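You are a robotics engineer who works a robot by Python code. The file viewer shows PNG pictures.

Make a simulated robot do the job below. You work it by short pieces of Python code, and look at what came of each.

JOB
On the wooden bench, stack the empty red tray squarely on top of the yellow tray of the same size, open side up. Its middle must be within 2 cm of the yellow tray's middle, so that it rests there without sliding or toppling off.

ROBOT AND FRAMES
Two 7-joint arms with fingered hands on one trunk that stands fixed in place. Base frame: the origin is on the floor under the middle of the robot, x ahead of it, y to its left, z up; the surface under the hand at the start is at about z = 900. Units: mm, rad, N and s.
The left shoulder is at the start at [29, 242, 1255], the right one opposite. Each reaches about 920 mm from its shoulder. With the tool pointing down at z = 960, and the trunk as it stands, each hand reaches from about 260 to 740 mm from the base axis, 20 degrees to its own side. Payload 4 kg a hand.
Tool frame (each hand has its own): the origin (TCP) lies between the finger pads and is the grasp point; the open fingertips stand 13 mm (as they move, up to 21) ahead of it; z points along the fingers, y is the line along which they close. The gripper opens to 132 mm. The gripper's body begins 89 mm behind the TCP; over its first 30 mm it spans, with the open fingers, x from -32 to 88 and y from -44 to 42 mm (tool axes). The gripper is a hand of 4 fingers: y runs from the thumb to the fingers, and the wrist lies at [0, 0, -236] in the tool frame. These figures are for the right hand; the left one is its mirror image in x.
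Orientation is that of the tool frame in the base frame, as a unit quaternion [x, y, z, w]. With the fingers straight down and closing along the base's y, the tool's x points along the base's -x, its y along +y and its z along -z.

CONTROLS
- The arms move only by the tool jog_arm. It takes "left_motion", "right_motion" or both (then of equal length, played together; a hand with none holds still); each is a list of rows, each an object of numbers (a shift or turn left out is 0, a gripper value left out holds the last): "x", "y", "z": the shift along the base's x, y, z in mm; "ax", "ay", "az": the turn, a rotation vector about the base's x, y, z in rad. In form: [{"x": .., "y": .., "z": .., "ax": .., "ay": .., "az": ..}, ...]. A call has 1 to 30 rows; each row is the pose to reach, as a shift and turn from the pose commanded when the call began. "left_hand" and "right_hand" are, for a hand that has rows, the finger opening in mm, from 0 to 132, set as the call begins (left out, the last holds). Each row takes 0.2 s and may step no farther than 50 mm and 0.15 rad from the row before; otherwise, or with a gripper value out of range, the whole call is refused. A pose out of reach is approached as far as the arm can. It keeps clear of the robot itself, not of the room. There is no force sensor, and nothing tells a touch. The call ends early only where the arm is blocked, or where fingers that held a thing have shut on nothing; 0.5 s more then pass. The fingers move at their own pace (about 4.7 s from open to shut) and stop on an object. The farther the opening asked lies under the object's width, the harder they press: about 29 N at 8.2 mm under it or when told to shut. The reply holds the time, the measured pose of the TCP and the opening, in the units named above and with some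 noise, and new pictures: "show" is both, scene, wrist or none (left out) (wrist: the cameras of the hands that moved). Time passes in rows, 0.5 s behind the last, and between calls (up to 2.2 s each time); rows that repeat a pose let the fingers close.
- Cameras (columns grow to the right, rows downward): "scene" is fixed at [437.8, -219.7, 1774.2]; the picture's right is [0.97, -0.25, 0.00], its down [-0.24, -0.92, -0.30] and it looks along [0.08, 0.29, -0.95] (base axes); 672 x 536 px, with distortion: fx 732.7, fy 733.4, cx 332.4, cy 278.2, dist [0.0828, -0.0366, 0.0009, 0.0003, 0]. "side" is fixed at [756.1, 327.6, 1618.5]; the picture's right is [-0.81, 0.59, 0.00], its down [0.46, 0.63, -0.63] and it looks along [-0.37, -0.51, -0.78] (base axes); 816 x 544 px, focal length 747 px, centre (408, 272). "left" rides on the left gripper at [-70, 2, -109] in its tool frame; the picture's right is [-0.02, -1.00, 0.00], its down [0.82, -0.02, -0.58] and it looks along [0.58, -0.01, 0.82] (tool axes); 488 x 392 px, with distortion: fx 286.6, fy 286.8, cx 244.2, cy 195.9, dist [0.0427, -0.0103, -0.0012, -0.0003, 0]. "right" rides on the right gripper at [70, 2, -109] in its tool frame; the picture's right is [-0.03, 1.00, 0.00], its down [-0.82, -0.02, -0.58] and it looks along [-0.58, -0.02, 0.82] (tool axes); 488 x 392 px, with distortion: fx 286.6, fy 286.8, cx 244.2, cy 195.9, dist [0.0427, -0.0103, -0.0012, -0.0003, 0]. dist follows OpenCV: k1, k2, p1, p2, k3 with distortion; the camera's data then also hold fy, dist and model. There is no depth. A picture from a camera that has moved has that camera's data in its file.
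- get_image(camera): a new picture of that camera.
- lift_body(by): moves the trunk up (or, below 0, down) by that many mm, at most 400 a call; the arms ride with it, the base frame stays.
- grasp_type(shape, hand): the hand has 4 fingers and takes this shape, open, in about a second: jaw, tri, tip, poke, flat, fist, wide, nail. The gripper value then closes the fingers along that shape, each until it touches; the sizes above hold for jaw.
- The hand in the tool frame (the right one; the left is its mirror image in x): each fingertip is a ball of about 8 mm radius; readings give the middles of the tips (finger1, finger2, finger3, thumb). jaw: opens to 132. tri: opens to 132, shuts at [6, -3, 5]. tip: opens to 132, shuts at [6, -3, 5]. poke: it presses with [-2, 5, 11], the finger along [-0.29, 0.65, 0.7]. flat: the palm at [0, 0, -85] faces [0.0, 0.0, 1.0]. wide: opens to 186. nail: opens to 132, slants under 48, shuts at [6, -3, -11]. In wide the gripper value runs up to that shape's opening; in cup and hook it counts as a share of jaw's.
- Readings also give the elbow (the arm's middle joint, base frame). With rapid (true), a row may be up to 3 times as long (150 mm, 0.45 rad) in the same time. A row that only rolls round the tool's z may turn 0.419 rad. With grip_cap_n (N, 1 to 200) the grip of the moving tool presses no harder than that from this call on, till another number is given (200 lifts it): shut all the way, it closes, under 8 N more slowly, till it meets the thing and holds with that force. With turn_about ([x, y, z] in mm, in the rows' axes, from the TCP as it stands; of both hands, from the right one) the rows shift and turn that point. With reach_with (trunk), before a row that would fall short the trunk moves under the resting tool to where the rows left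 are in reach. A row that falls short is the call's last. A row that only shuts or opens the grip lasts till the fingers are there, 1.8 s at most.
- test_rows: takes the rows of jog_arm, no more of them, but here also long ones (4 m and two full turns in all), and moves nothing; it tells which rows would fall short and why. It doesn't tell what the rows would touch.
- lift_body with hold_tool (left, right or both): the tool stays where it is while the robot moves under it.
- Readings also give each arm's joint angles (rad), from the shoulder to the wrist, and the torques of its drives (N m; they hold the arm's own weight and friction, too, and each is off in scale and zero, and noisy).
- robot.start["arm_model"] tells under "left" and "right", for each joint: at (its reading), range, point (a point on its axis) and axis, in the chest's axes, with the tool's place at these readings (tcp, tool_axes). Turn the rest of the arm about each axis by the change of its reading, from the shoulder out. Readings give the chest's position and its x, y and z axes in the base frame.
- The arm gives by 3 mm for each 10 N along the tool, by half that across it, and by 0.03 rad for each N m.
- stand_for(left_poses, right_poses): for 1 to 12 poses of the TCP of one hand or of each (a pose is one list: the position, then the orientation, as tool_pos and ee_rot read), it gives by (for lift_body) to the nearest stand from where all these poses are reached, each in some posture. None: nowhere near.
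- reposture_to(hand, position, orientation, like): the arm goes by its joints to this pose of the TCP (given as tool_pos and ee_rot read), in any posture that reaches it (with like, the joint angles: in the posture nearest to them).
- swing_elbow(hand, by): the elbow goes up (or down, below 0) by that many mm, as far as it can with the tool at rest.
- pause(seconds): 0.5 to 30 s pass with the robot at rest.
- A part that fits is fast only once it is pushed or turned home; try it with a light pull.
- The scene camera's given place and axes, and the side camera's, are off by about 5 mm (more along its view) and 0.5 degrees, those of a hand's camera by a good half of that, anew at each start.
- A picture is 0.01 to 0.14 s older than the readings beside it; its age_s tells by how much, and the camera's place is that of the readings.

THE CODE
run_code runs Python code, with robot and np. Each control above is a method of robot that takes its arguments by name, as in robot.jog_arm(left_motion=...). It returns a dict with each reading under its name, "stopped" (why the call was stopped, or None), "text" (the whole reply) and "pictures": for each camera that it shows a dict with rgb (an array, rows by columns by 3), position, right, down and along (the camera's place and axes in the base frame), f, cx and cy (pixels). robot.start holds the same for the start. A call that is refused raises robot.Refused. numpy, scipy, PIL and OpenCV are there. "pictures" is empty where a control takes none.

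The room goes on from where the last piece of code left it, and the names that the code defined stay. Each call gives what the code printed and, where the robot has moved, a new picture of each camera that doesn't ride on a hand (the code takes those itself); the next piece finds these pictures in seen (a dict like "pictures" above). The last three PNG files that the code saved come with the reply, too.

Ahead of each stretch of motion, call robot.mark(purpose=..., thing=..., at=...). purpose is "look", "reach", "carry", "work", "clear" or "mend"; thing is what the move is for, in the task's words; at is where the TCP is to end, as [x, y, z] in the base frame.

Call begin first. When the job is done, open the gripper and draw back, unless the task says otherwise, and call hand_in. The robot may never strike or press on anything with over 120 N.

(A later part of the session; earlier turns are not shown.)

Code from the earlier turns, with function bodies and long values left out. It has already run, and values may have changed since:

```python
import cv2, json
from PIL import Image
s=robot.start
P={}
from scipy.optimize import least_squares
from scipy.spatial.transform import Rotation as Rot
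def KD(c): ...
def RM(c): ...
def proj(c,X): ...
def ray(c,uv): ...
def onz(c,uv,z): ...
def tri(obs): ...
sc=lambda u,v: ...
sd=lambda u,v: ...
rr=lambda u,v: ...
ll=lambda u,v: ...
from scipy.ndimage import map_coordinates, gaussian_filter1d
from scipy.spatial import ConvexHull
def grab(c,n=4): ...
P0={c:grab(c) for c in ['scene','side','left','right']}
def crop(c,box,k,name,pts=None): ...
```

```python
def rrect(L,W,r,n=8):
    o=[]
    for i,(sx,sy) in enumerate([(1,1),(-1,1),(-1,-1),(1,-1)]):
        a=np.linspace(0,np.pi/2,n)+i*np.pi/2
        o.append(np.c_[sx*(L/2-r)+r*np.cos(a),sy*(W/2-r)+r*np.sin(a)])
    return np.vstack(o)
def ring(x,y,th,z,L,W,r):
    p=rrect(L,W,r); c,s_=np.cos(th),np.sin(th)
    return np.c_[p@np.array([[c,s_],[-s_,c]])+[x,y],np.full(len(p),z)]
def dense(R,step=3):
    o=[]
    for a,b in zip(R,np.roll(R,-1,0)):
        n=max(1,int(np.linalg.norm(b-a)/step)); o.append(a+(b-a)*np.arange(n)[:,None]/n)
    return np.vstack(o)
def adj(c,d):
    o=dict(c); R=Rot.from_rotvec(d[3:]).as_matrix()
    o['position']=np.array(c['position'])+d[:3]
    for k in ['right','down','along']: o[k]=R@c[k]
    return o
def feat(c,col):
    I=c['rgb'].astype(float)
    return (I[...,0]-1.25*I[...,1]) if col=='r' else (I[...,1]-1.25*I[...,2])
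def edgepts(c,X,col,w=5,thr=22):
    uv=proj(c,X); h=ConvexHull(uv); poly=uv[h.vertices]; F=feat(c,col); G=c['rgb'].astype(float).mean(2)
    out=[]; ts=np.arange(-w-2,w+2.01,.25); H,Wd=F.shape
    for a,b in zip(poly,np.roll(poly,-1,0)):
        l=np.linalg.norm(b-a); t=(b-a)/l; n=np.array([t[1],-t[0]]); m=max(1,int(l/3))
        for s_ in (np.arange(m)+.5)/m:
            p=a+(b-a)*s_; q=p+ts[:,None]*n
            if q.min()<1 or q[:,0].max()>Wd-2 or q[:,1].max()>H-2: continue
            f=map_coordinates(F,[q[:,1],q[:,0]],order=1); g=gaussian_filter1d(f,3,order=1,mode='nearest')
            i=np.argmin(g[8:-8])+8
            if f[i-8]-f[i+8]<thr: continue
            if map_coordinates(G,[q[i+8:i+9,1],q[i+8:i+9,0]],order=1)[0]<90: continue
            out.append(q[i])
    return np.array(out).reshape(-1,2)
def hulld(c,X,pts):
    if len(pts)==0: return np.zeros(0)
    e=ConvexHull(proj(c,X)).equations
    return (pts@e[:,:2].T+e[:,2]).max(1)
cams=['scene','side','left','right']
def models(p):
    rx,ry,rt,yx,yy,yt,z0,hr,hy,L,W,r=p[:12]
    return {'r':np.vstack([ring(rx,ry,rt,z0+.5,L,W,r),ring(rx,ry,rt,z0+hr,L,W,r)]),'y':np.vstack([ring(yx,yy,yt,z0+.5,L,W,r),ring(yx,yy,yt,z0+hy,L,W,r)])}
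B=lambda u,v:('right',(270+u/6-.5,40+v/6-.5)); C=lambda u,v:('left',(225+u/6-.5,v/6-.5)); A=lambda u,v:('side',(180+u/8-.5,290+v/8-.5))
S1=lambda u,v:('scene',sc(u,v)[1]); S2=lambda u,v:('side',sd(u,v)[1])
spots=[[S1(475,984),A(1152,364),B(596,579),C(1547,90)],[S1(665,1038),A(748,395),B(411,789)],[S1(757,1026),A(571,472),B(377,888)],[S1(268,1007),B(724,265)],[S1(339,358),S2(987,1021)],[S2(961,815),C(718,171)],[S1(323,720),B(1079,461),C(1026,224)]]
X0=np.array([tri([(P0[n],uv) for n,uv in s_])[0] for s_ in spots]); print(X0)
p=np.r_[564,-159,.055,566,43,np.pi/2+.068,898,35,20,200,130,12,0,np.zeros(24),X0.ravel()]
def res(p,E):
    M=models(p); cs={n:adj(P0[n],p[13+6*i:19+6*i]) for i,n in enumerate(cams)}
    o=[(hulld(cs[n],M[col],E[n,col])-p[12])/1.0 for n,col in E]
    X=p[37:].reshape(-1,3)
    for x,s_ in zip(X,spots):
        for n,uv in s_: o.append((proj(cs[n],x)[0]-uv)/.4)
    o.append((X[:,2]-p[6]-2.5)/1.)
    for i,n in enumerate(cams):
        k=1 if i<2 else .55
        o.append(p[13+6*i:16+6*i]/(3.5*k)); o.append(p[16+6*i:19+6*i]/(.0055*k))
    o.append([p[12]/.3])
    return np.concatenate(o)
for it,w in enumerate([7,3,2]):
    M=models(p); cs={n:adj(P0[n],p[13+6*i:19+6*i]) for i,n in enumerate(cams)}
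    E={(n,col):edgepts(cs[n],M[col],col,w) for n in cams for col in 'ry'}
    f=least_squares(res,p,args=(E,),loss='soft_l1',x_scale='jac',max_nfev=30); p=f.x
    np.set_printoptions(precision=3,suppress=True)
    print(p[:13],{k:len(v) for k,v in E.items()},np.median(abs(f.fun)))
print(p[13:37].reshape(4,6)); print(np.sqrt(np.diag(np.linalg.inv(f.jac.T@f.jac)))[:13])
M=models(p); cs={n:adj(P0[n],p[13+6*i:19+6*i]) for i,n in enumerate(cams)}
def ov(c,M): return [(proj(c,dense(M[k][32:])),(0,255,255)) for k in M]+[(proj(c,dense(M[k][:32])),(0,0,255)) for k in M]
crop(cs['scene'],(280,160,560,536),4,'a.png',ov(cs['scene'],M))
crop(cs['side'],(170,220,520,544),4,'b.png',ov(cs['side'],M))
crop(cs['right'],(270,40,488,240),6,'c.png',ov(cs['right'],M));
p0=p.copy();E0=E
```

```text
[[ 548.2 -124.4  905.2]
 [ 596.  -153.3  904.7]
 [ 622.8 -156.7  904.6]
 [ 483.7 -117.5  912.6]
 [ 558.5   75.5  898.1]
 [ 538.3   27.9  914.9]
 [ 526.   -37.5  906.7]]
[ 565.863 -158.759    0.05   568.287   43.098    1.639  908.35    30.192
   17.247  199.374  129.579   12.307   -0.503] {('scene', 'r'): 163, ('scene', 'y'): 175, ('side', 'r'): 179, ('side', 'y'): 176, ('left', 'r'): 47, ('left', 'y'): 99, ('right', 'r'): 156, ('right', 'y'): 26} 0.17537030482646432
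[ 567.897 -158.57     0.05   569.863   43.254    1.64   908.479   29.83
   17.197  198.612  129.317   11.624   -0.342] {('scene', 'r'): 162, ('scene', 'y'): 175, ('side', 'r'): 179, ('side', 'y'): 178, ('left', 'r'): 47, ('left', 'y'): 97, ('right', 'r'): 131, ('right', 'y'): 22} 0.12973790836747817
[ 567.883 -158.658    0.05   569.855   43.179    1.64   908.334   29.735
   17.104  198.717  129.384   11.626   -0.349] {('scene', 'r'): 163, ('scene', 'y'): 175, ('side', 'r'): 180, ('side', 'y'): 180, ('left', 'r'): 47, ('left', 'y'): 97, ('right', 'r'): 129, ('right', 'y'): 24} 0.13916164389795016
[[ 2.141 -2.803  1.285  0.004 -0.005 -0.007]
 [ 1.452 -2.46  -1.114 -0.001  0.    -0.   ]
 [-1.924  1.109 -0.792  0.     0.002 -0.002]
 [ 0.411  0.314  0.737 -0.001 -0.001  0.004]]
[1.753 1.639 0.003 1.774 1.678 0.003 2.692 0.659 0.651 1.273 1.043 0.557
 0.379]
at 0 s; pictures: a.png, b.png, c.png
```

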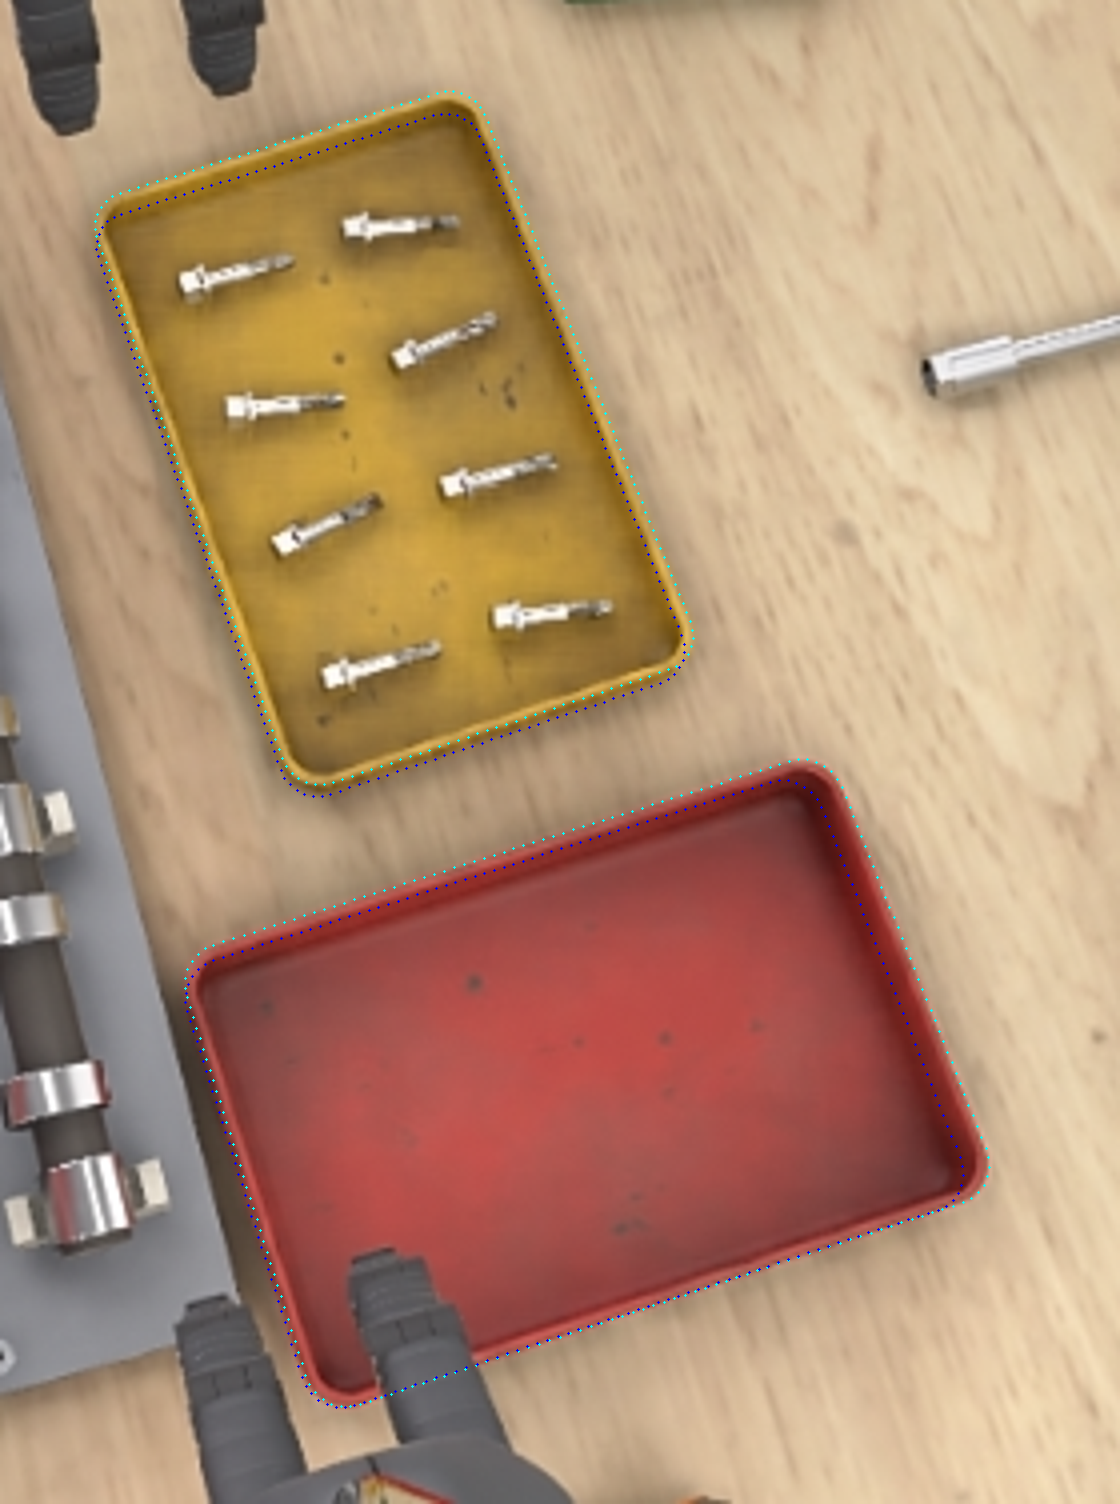

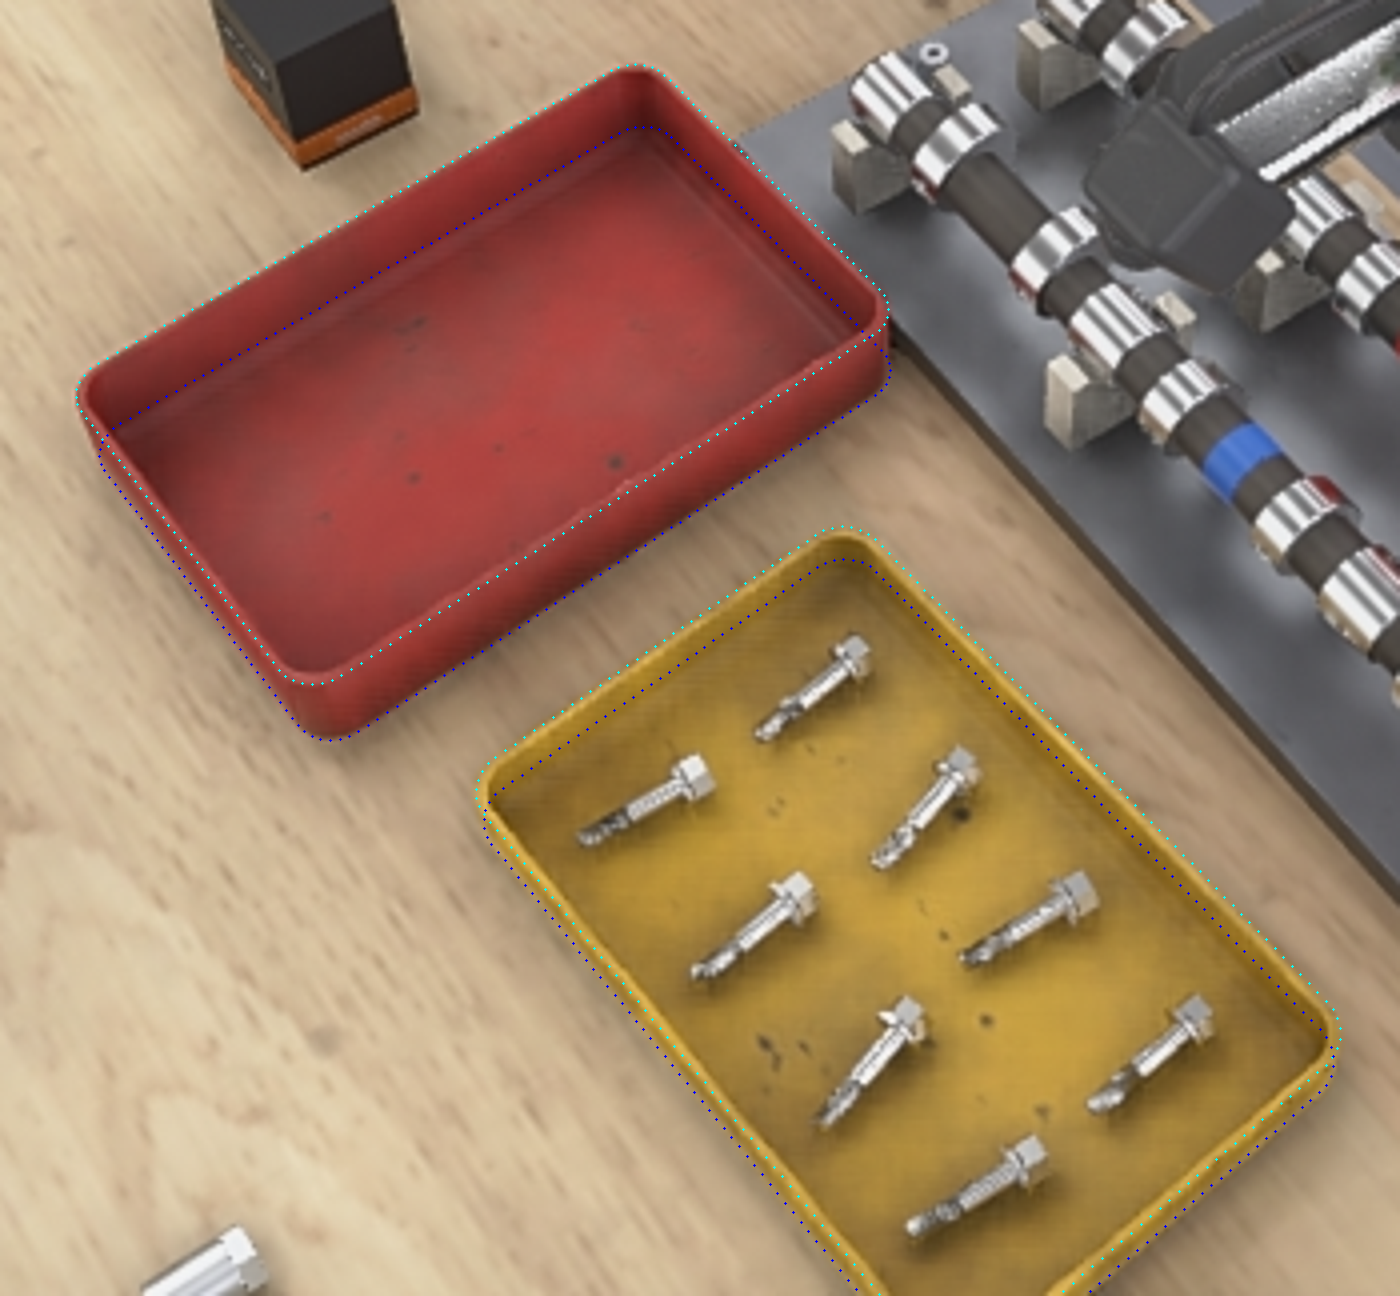

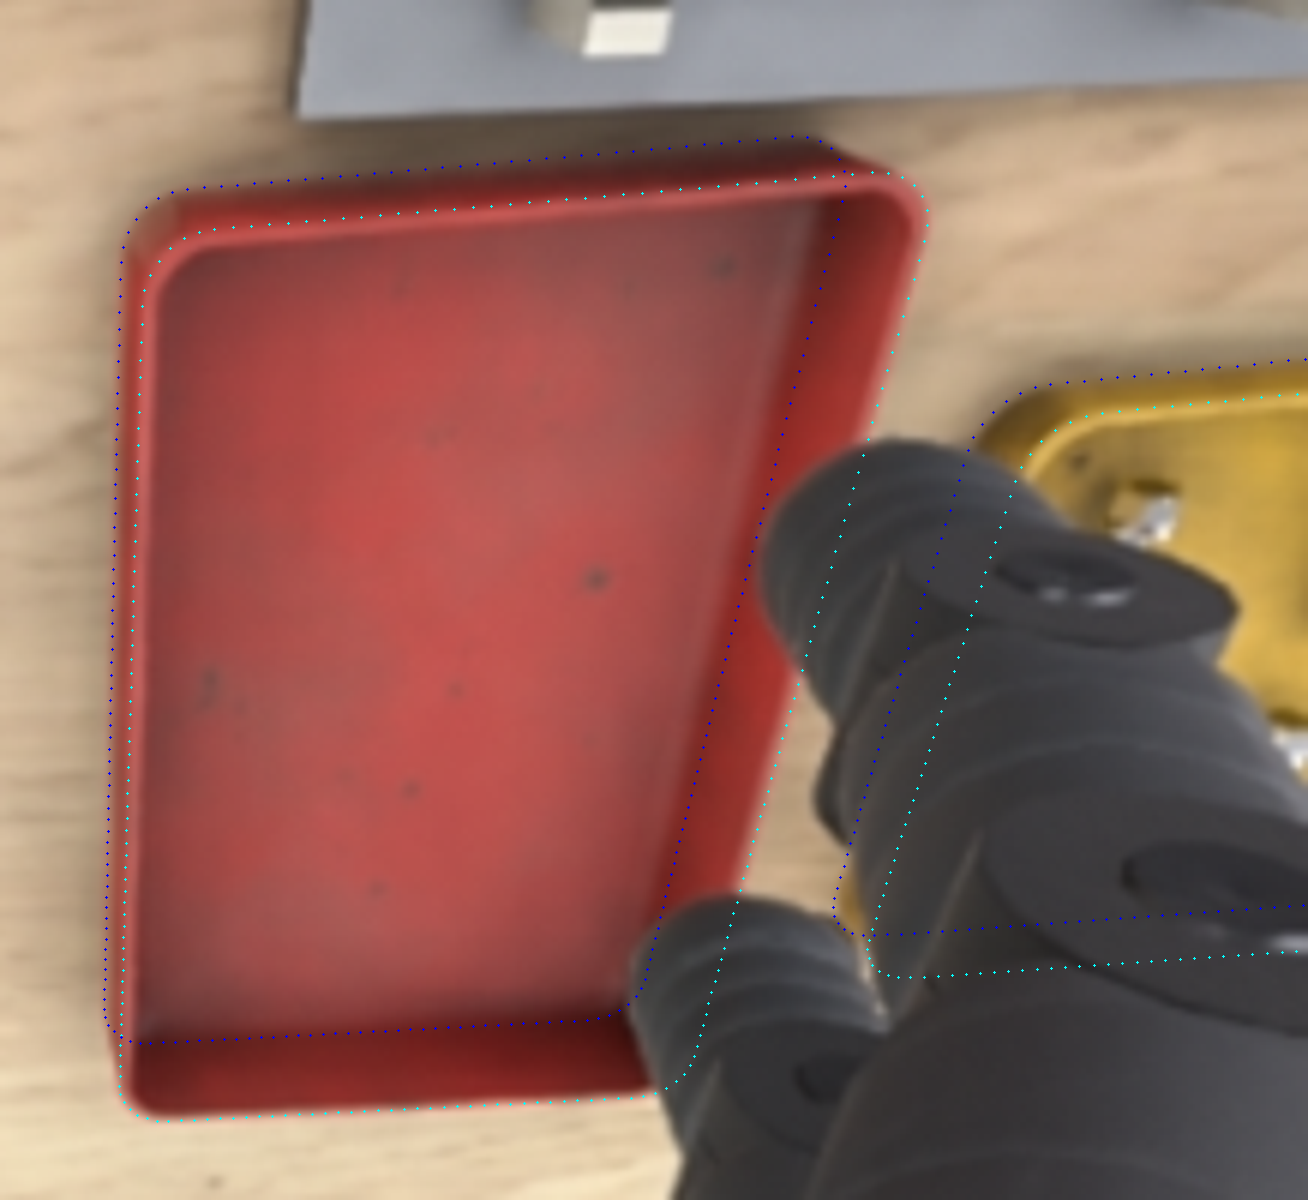

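```python
np.set_printoptions(precision=1,suppress=True)
print('battery base',onz(cs['side'],[sd(303,168)[1],sd(418,115)[1]],904))
print('battery top',tri([(cs['side'],(240,235)),(cs['right'],((1472-976)/2,344/2))]))
print('bottle base',onz(cs['scene'],[(195,98)],904),'beaker',onz(cs['scene'],[(345,100)],904))
crop(P0['scene'],(100,0,440,200),4,'a.png')
print(robot.test_rows(right_motion=[dict(x=101,y=121,z=-140,az=.05),dict(x=101,y=121,z=-208,az=.05),dict(x=101,y=121,z=-120,az=.05),dict(x=120,y=220,z=-110,az=.85),dict(x=103,y=322,z=-130,az=1.64),dict(x=103,y=322,z=-188,az=1.64)],
  left_motion=[dict(x=-20,y=170,z=0)]*6)['text'])
```

```text
battery base [[ 568.9 -277.5  904. ]
 [ 529.1 -275.5  904. ]]
battery top (array([ 568.3, -275.1,  955.5]), [array([-0.7, -0.2]), array([ 0.5, -0.6])])
bottle base [[402.5 341.8 904. ]] beaker [[597.1 287.9 904. ]]
every row is in reach
left fingertips at the last pose, as now bent (base frame): [[499.0, 379.0, 1177.0], [463.0, 379.0, 1177.0], [464.0, 231.0, 1177.0], [500.0, 231.0, 1177.0]]
right fingertips at the last pose, as now bent (base frame): [[496.0, 20.0, 942.0], [493.0, 55.0, 942.0], [641.0, 66.0, 943.0], [644.0, 30.0, 943.0]]
at 0 s; pictures: scene, side, a.png
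```

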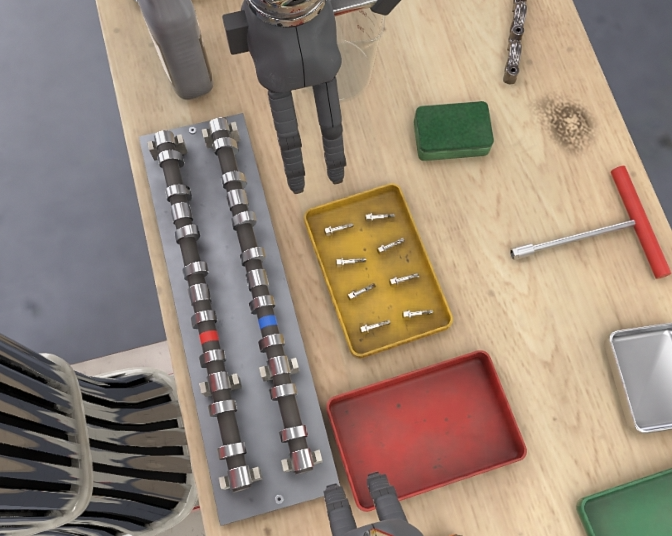

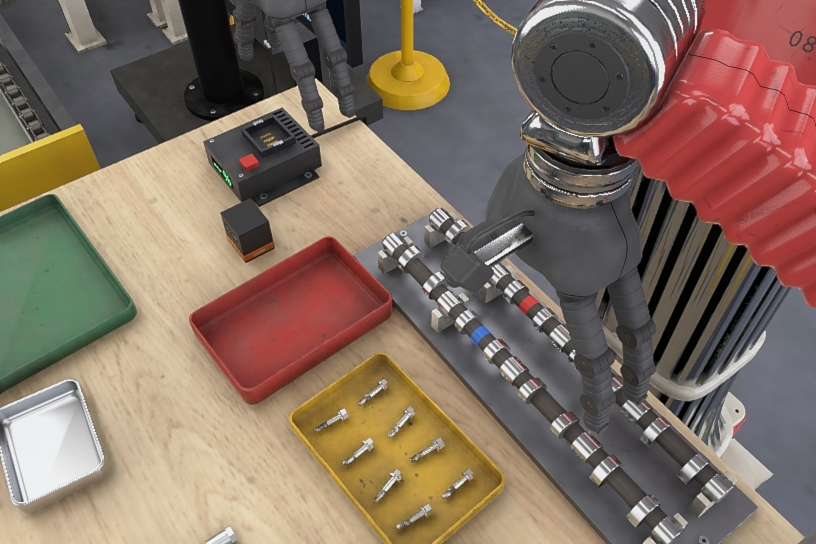

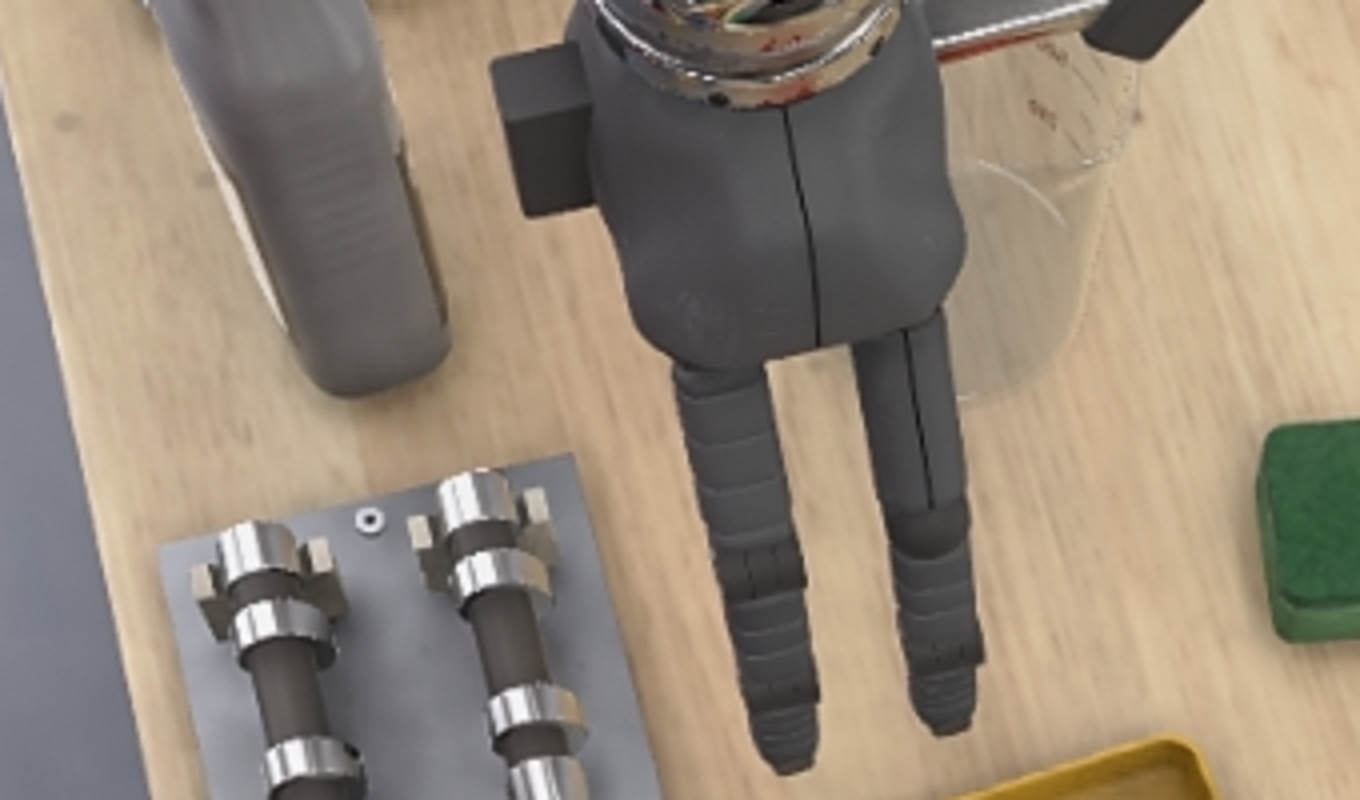

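```python
def rows(path):
    return [dict(zip(['x','y','z','ax','ay','az'],map(float,r))) for r in path]
def ease(n): 
    t=np.arange(1,n+1)/n; return t*t*(3-2*t)
def bez(ctrl,s):
    from math import comb
    ctrl=np.array(ctrl,float); n=len(ctrl)-1
    return sum(comb(n,i)*((1-s)**(n-i)*s**i)[:,None]*ctrl[i] for i in range(n+1))
cmd=np.array([467.0,-279.4,1133.3]); yaw=0.
tgt=np.array([567.5,-158.7,975.])
robot.mark(purpose='reach',thing='red tray',at=[567.5,-158.7,925.])
r=robot.grasp_type(shape='wide',hand='right'); print(r['right_fingertips'],r['right_width'],r['right_tool_pos'])
d=tgt-cmd; s_=ease(10)
pr=bez([[0]*6,[d[0],d[1],-40,0,0,.05],[*d,0,0,.05]],s_)
pl=s_[:,None]*np.array([-10,140,0,0,0,0])
r=robot.jog_arm(right_motion=rows(pr),left_motion=rows(pl),right_hand=156,show='wrist')
cmd=tgt; yaw=.05
print(r['text'])
P1={c:grab(c) for c in ['scene','side','right']}
c1=adj(P1['right'],p0[31:37])
crop(c1,(0,0,488,392),3,'a.png',ov(c1,M));
```

```text
[[18.3, 100.6, -12.2], [-17.5, 101.3, -12.7], [-17.9, -101.0, -12.8], [17.8, -100.8, -13.3]] 184.7 [467.1, -279.1, 1132.8]
t: 4.0
left_tool_pos: [490.7, 274.7, 1182.7]
left_ee_rot: [0.0, 1.0, 0.0, 0.0]
left_width: 132.0
left_shape: jaw
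left_fingertips: [[-18.2, 73.7, 5.6], [18.1, 74.3, 5.2], [17.4, -74.1, 4.8], [-17.2, -74.5, 4.3]]
left_joint angles: [1.915, 0.883, -1.524, 1.719, -1.328, 1.822, -0.698]
left_joint torques: [17.82, -2.87, 7.57, -1.6, 0.02, 0.11, 0.12]
left_elbow: [267.7, 496.7, 1332.8]
right_tool_pos: [566.7, -158.6, 976.1]
right_ee_rot: [-0.027, 1.0, 0.0, -0.003]
right_width: 154.7
right_shape: wide
right_fingertips: [[17.8, 86.4, -1.8], [-18.2, 86.2, -2.6], [-18.3, -86.1, -2.1], [17.2, -85.9, -2.1]]
right_joint angles: [1.454, 0.545, -1.456, 1.471, 1.44, -1.597, -0.707]
right_joint torques: [15.89, 0.48, 6.96, 1.14, 0.05, -0.17, 0.05]
right_elbow: [341.1, -398.0, 1212.6]
left joints allow a turn about the tool's z of: [2.269, -3.665]
right joints allow a turn about the tool's z of: [3.665, -2.269]
trunk travel left (down, up): [-481.0, 274.0]
chest position: [9.8, -0.1, 1255.5]
chest axes: [[0.9994, 0.0003, -0.0353], [-0.0003, 1.0, 0.0], [0.0353, 0.0, 0.9994]]
at 4 s; pictures: scene, side, a.png
```

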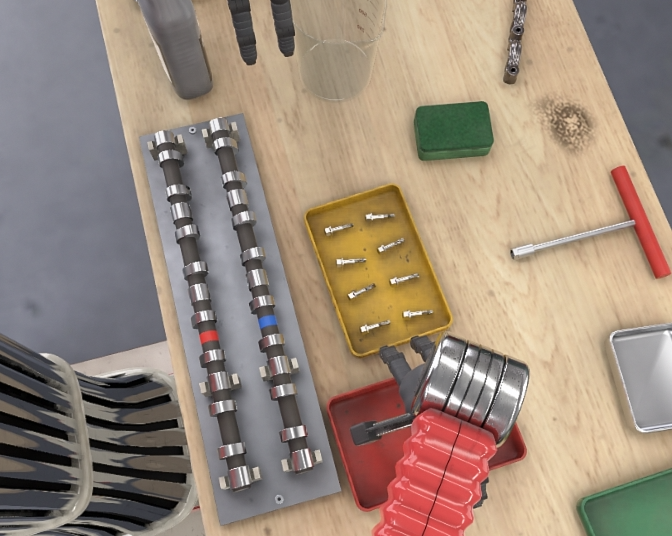

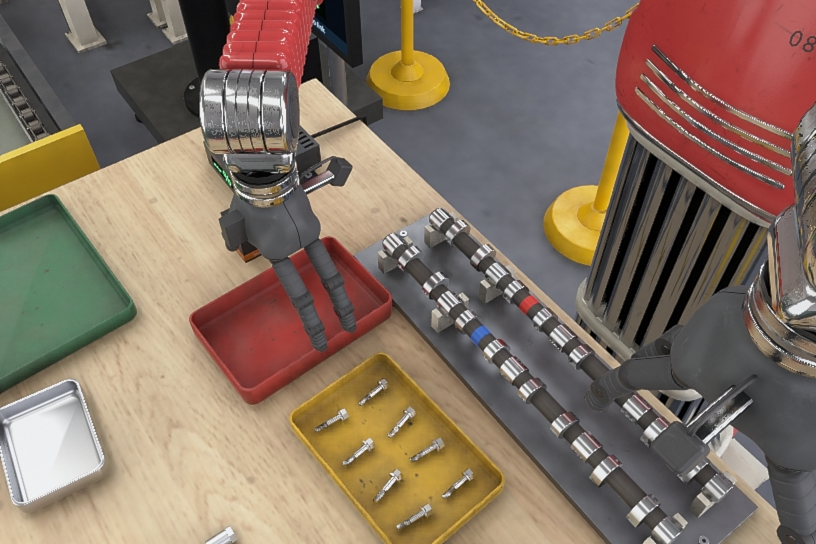

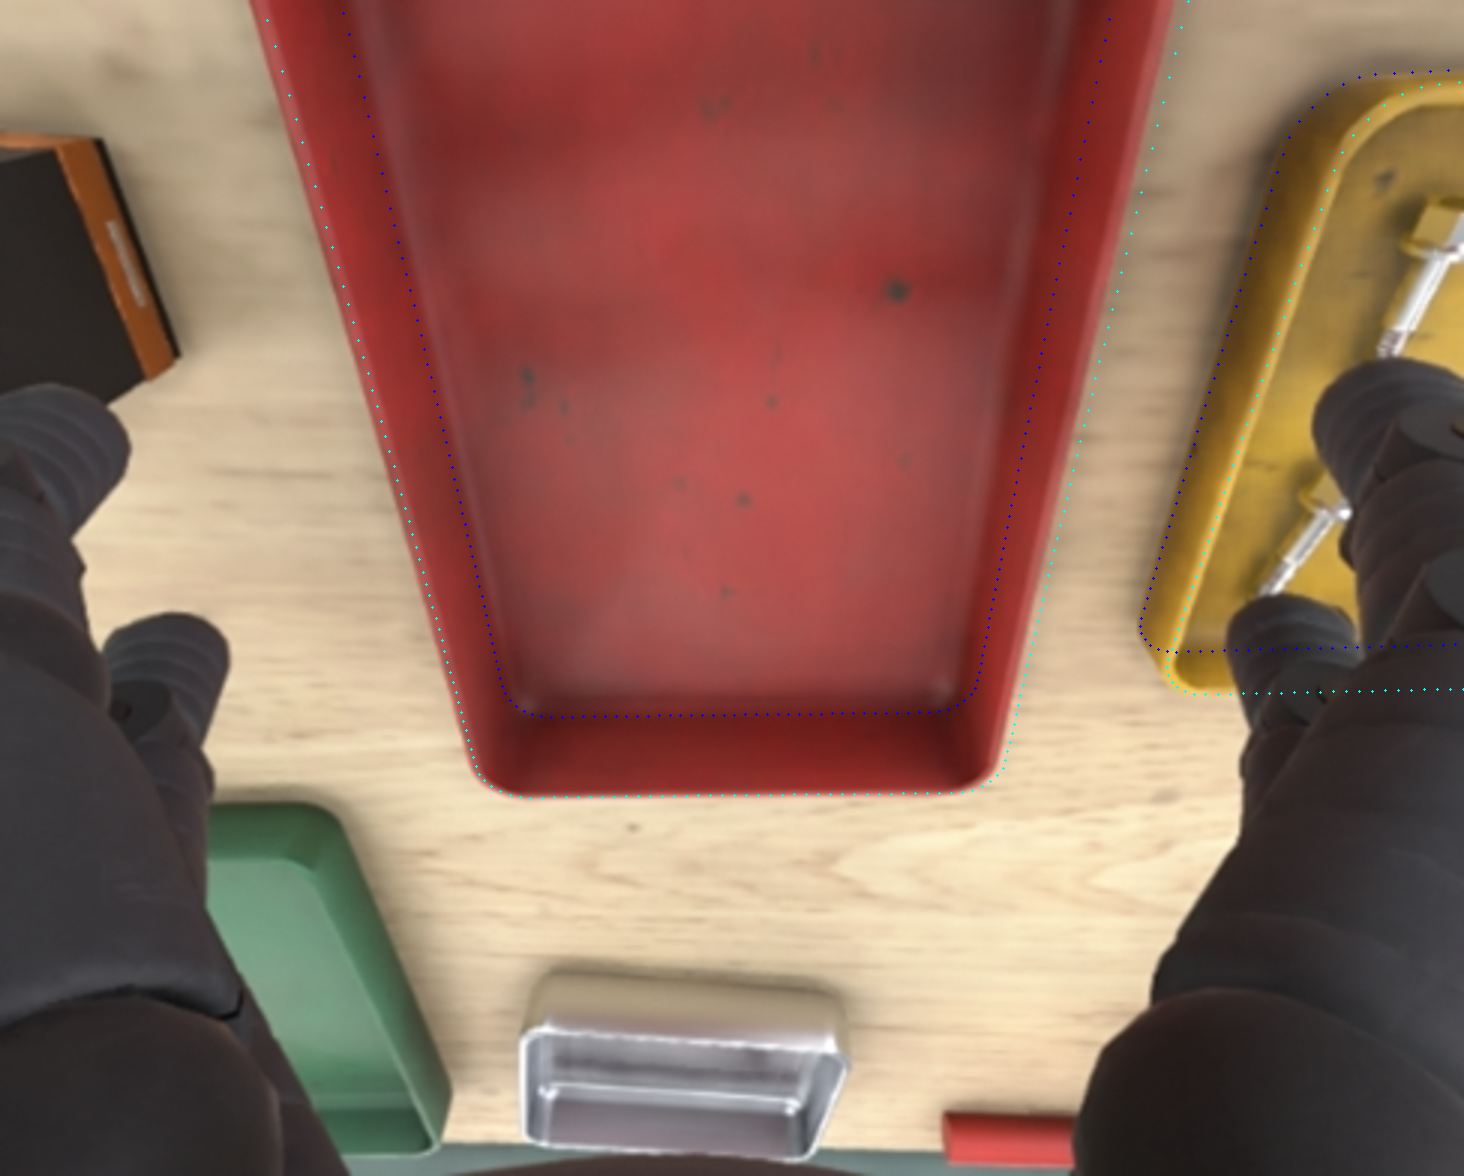

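```python
def tips(r):
    R=Rot.from_quat(r['right_ee_rot']).as_matrix(); return np.array(r['right_fingertips'])@R.T+r['right_tool_pos']
r1=r
np.set_printoptions(precision=3,suppress=True)
print((proj(P1['right'],tips(r1))+.5)*3)
V=dict(P0); V['r1']=P1['right']
def adjc(c,d):
    R=RM(c).T; return adj(c,np.r_[R@d[:3],R@d[3:]])
R1=lambda u,v:('r1',(u/3-.5,v/3-.5))
sp=[list(s_) for s_ in spots]
sp[0].append(R1(897,291)); sp[1].append(R1(743,500)); sp[2].append(R1(727,592)); sp[6].append(R1(1385,180))
sp.append([R1(771,403),B(456,689),A(918,336),S1(579,1043)])
sp=[s_ for s_ in sp]
X0=np.array([tri([(V[n],uv) for n,uv in s_])[0] for s_ in sp])
tipuv=np.array([(1372,418),(1277,642),(180,660),(72,443)])/3-.5
def models2(q):
    rx,ry,rt,yx,yy,yt,z0,hr,hy,L,W,r=q[:12]; tp=q[43]
    return {'r':np.vstack([ring(rx,ry,rt,z0+.5,L-tp,W-tp,r),ring(rx,ry,rt,z0+hr,L,W,r)]),'y':np.vstack([ring(yx,yy,yt,z0+.5,L-tp,W-tp,r),ring(yx,yy,yt,z0+hy,L,W,r)])}
def camset(q):
    cs={n:adjc(V[n],q[13+6*i:19+6*i]) for i,n in enumerate(cams)}
    cs['r1']=adjc(V['r1'],q[31:37]+q[37:43]); return cs
def res2(q,E):
    M=models2(q); cs=camset(q)
    o=[(hulld(cs[n],M[col],E[n,col])-q[12])/1.2 for n,col in E]
    X=q[44:].reshape(-1,3)
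    for x,s_ in zip(X,sp):
        for n,uv in s_: o.append((proj(cs[n],x)[0]-uv)/.4)
    o.append((X[:,2]-q[6]-2.5)/1.5)
    for i,n in enumerate(cams):
        k=1 if i<2 else .55
        o.append(q[13+6*i:16+6*i]/(np.array([3,3,5])*k)); o.append(q[16+6*i:19+6*i]/(.0055*k))
    o+= [q[37:40]/.3,q[40:43]/.001,[q[12]/.3,q[43]/3]]
    o.append((proj(cs['r1'],tips(r1))-tipuv).ravel()/3)
    return np.concatenate(o)
q=np.r_[p0[:13],np.zeros(31),X0.ravel()]
for i,n in enumerate(cams):
    q[13+6*i:16+6*i]=RM(V[n])@p0[13+6*i:16+6*i]; q[16+6*i:19+6*i]=RM(V[n])@p0[16+6*i:19+6*i]
for w in [6,2]:
    M=models2(q); cs=camset(q); E=dict(E0)
    for col in 'ry': E['r1',col]=edgepts(cs['r1'],M[col],col,w)
    f=least_squares(res2,q,args=(E,),loss='soft_l1',x_scale='jac',max_nfev=30); q=f.x
    print(q[:13],q[43],len(E['r1','r']),len(E['r1','y']))
print(q[13:43].reshape(5,6)); print(np.sqrt(np.diag(np.linalg.inv(f.jac.T@f.jac)))[:13])
M=models2(q); cs=camset(q)
crop(cs['r1'],(0,0,488,392),3,'a.png',ov(cs['r1'],M)+[(proj(cs['r1'],tips(r1)),(255,255,0))]);
```

```text
[[1391.7    416.054]
 [1295.018  635.087]
 [ 197.573  656.106]
 [  94.796  452.701]]
[ 567.975 -158.414    0.049  569.784   43.199    1.64   906.897   29.842
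   17.354  198.497  128.911   11.482    0.005] 1.4340859772888854 232 55
[ 567.945 -158.412    0.049  569.751   43.178    1.64   906.952   29.83
   17.326  198.44   128.873   11.43     0.013] 1.4201575476089947 234 55
[[ 2.81   0.507 -1.052  0.003  0.006  0.006]
 [-0.931 -0.276  4.052 -0.    -0.002  0.001]
 [-1.171  0.998  2.156 -0.001 -0.002  0.001]
 [ 3.215 -0.212  0.366 -0.003 -0.004 -0.005]
 [ 0.145 -0.079 -0.045  0.    -0.     0.   ]]
[0.784 0.622 0.002 0.807 0.79  0.003 1.117 0.522 0.583 0.724 0.551 0.419
 0.156]
at 4 s; pictures: a.png
```

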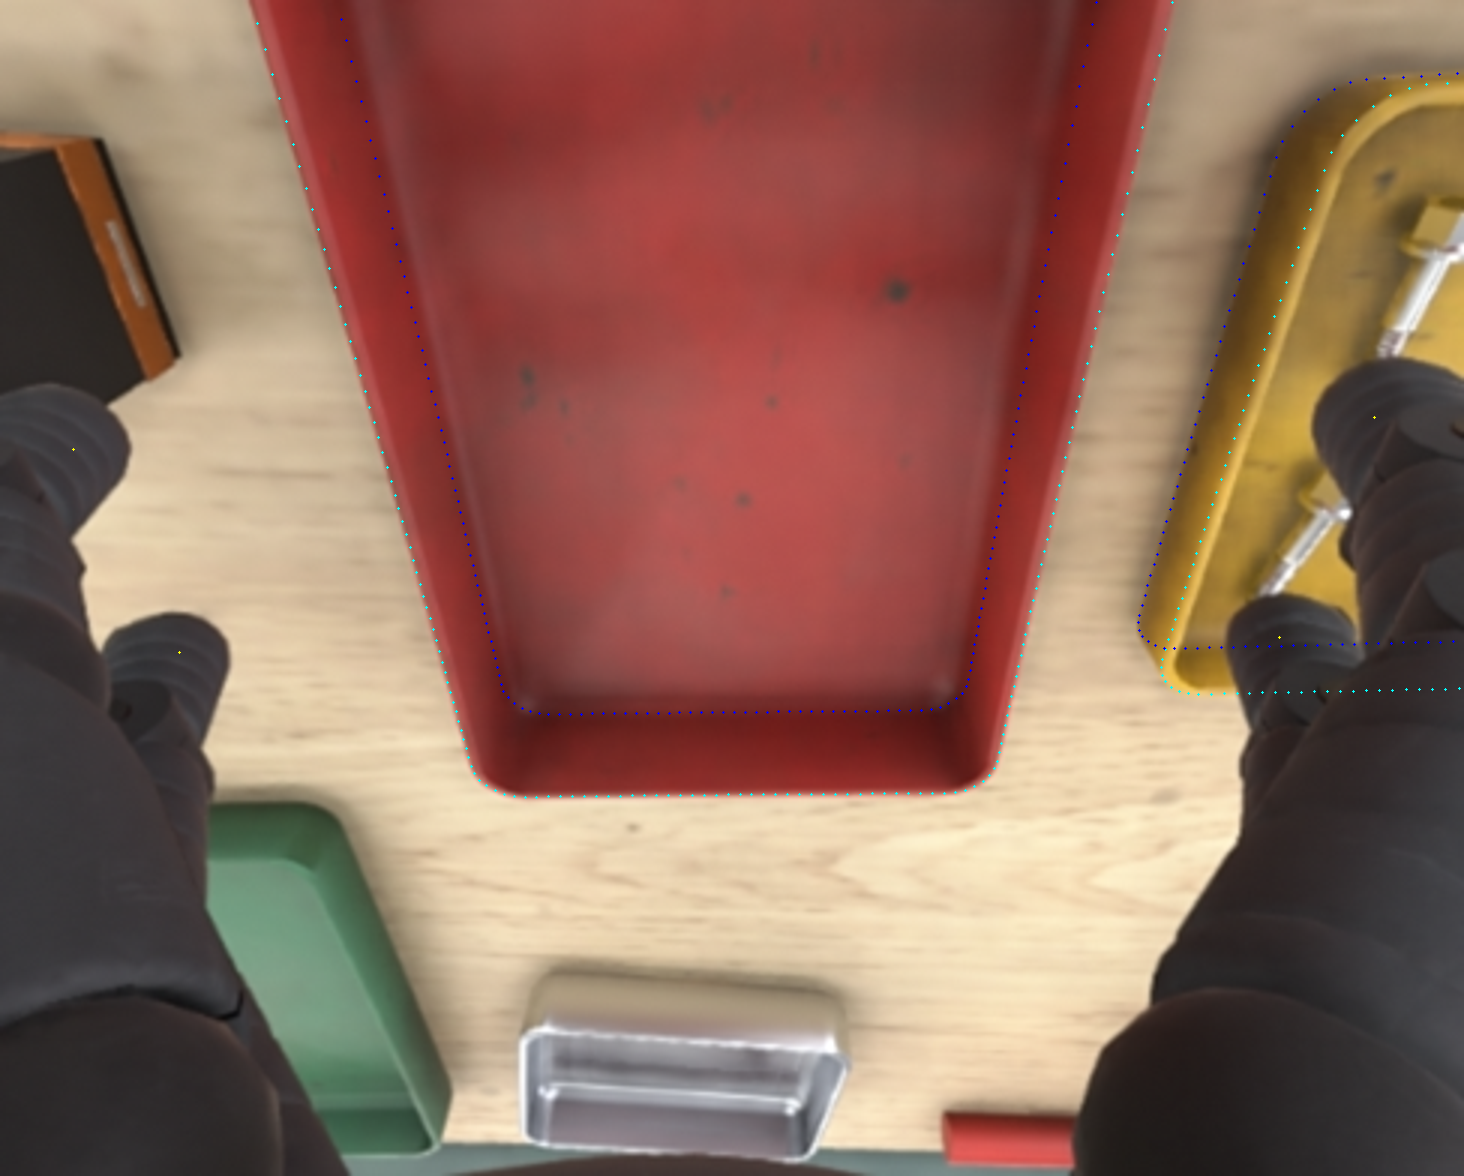

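```python
tgt=np.array([568.5,-158.5,924.5]); ny=.048
robot.mark(purpose='reach',thing='red tray',at=tgt.tolist())
r=robot.jog_arm(right_motion=rows(ease(5)[:,None]*np.r_[tgt-cmd,0,0,ny-yaw])); cmd=tgt; yaw=ny
print(r['stopped'],r['right_tool_pos'],r['right_ee_rot'],r['right_joint torques'])
if not r['stopped']:
    r=robot.jog_arm(right_motion=rows(np.zeros((1,6))),right_hand=119,grip_cap_n=20)
    print(r['text'])
def grabr(n=6):
    L=[robot.get_image(camera='right') for _ in range(n)]
    o={k:np.mean([l[k] for l in L],0) for k in ['right_tool_pos','right_fingertips','right_width','right_joint torques'] if k in L[0]}
    if 'right_ee_rot' in L[0]: o['right_ee_rot']=Rot.from_quat([l['right_ee_rot'] for l in L]).mean().as_quat()
    return o
r2=r; g2=grabr(); print(g2)
P2={c:grab(c) for c in ['scene','side','right']}
c2=adjc(P2['right'],q[31:37])
crop(c2,(0,0,488,392),3,'a.png',ov(c2,M))
c2s=adjc(P2['side'],q[19:25]); crop(c2s,(170,220,520,544),4,'b.png',ov(c2s,M));
```

```text
None [567.8, -158.7, 925.6] [-0.027, 1.0, 0.0, -0.003] [15.75, 0.62, 6.94, 1.74, 0.1, -0.23, 0.05]
t: 7.4
left_tool_pos: [490.6, 274.9, 1182.6]
left_ee_rot: [-0.001, 1.0, 0.0, 0.0]
left_width: 132.0
left_shape: jaw
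left_fingertips: [[-18.2, 73.7, 5.6], [18.1, 74.3, 5.2], [17.4, -74.1, 4.8], [-17.2, -74.5, 4.3]]
left_joint angles: [1.915, 0.883, -1.524, 1.719, -1.328, 1.822, -0.698]
left_joint torques: [17.47, -3.18, 7.52, -1.69, 0.0, 0.04, 0.1]
left_elbow: [267.7, 496.7, 1332.8]
right_tool_pos: [567.7, -158.5, 925.8]
right_ee_rot: [-0.027, 1.0, 0.001, -0.004]
right_width: 126.2
right_shape: wide
right_fingertips: [[18.4, 69.0, 5.9], [-17.8, 68.9, 6.8], [-18.0, -72.3, 4.7], [17.9, -72.1, 4.8]]
right_joint angles: [1.379, 0.532, -1.477, 1.438, 1.384, -1.525, -0.724]
right_joint torques: [15.23, 0.38, 6.45, 1.32, -0.13, -0.45, 0.05]
right_elbow: [343.5, -392.1, 1183.8]
right joints allow a turn about the tool's z of: [4.014, -2.269]
trunk travel left (down, up): [-481.0, 274.0]
chest position: [9.7, 0.0, 1255.5]
chest axes: [[0.9994, 0.0001, -0.0352], [-0.0001, 1.0, -0.0001], [0.0352, 0.0001, 0.9994]]
{}
at 7 s; pictures: scene, side, a.png, b.png
```

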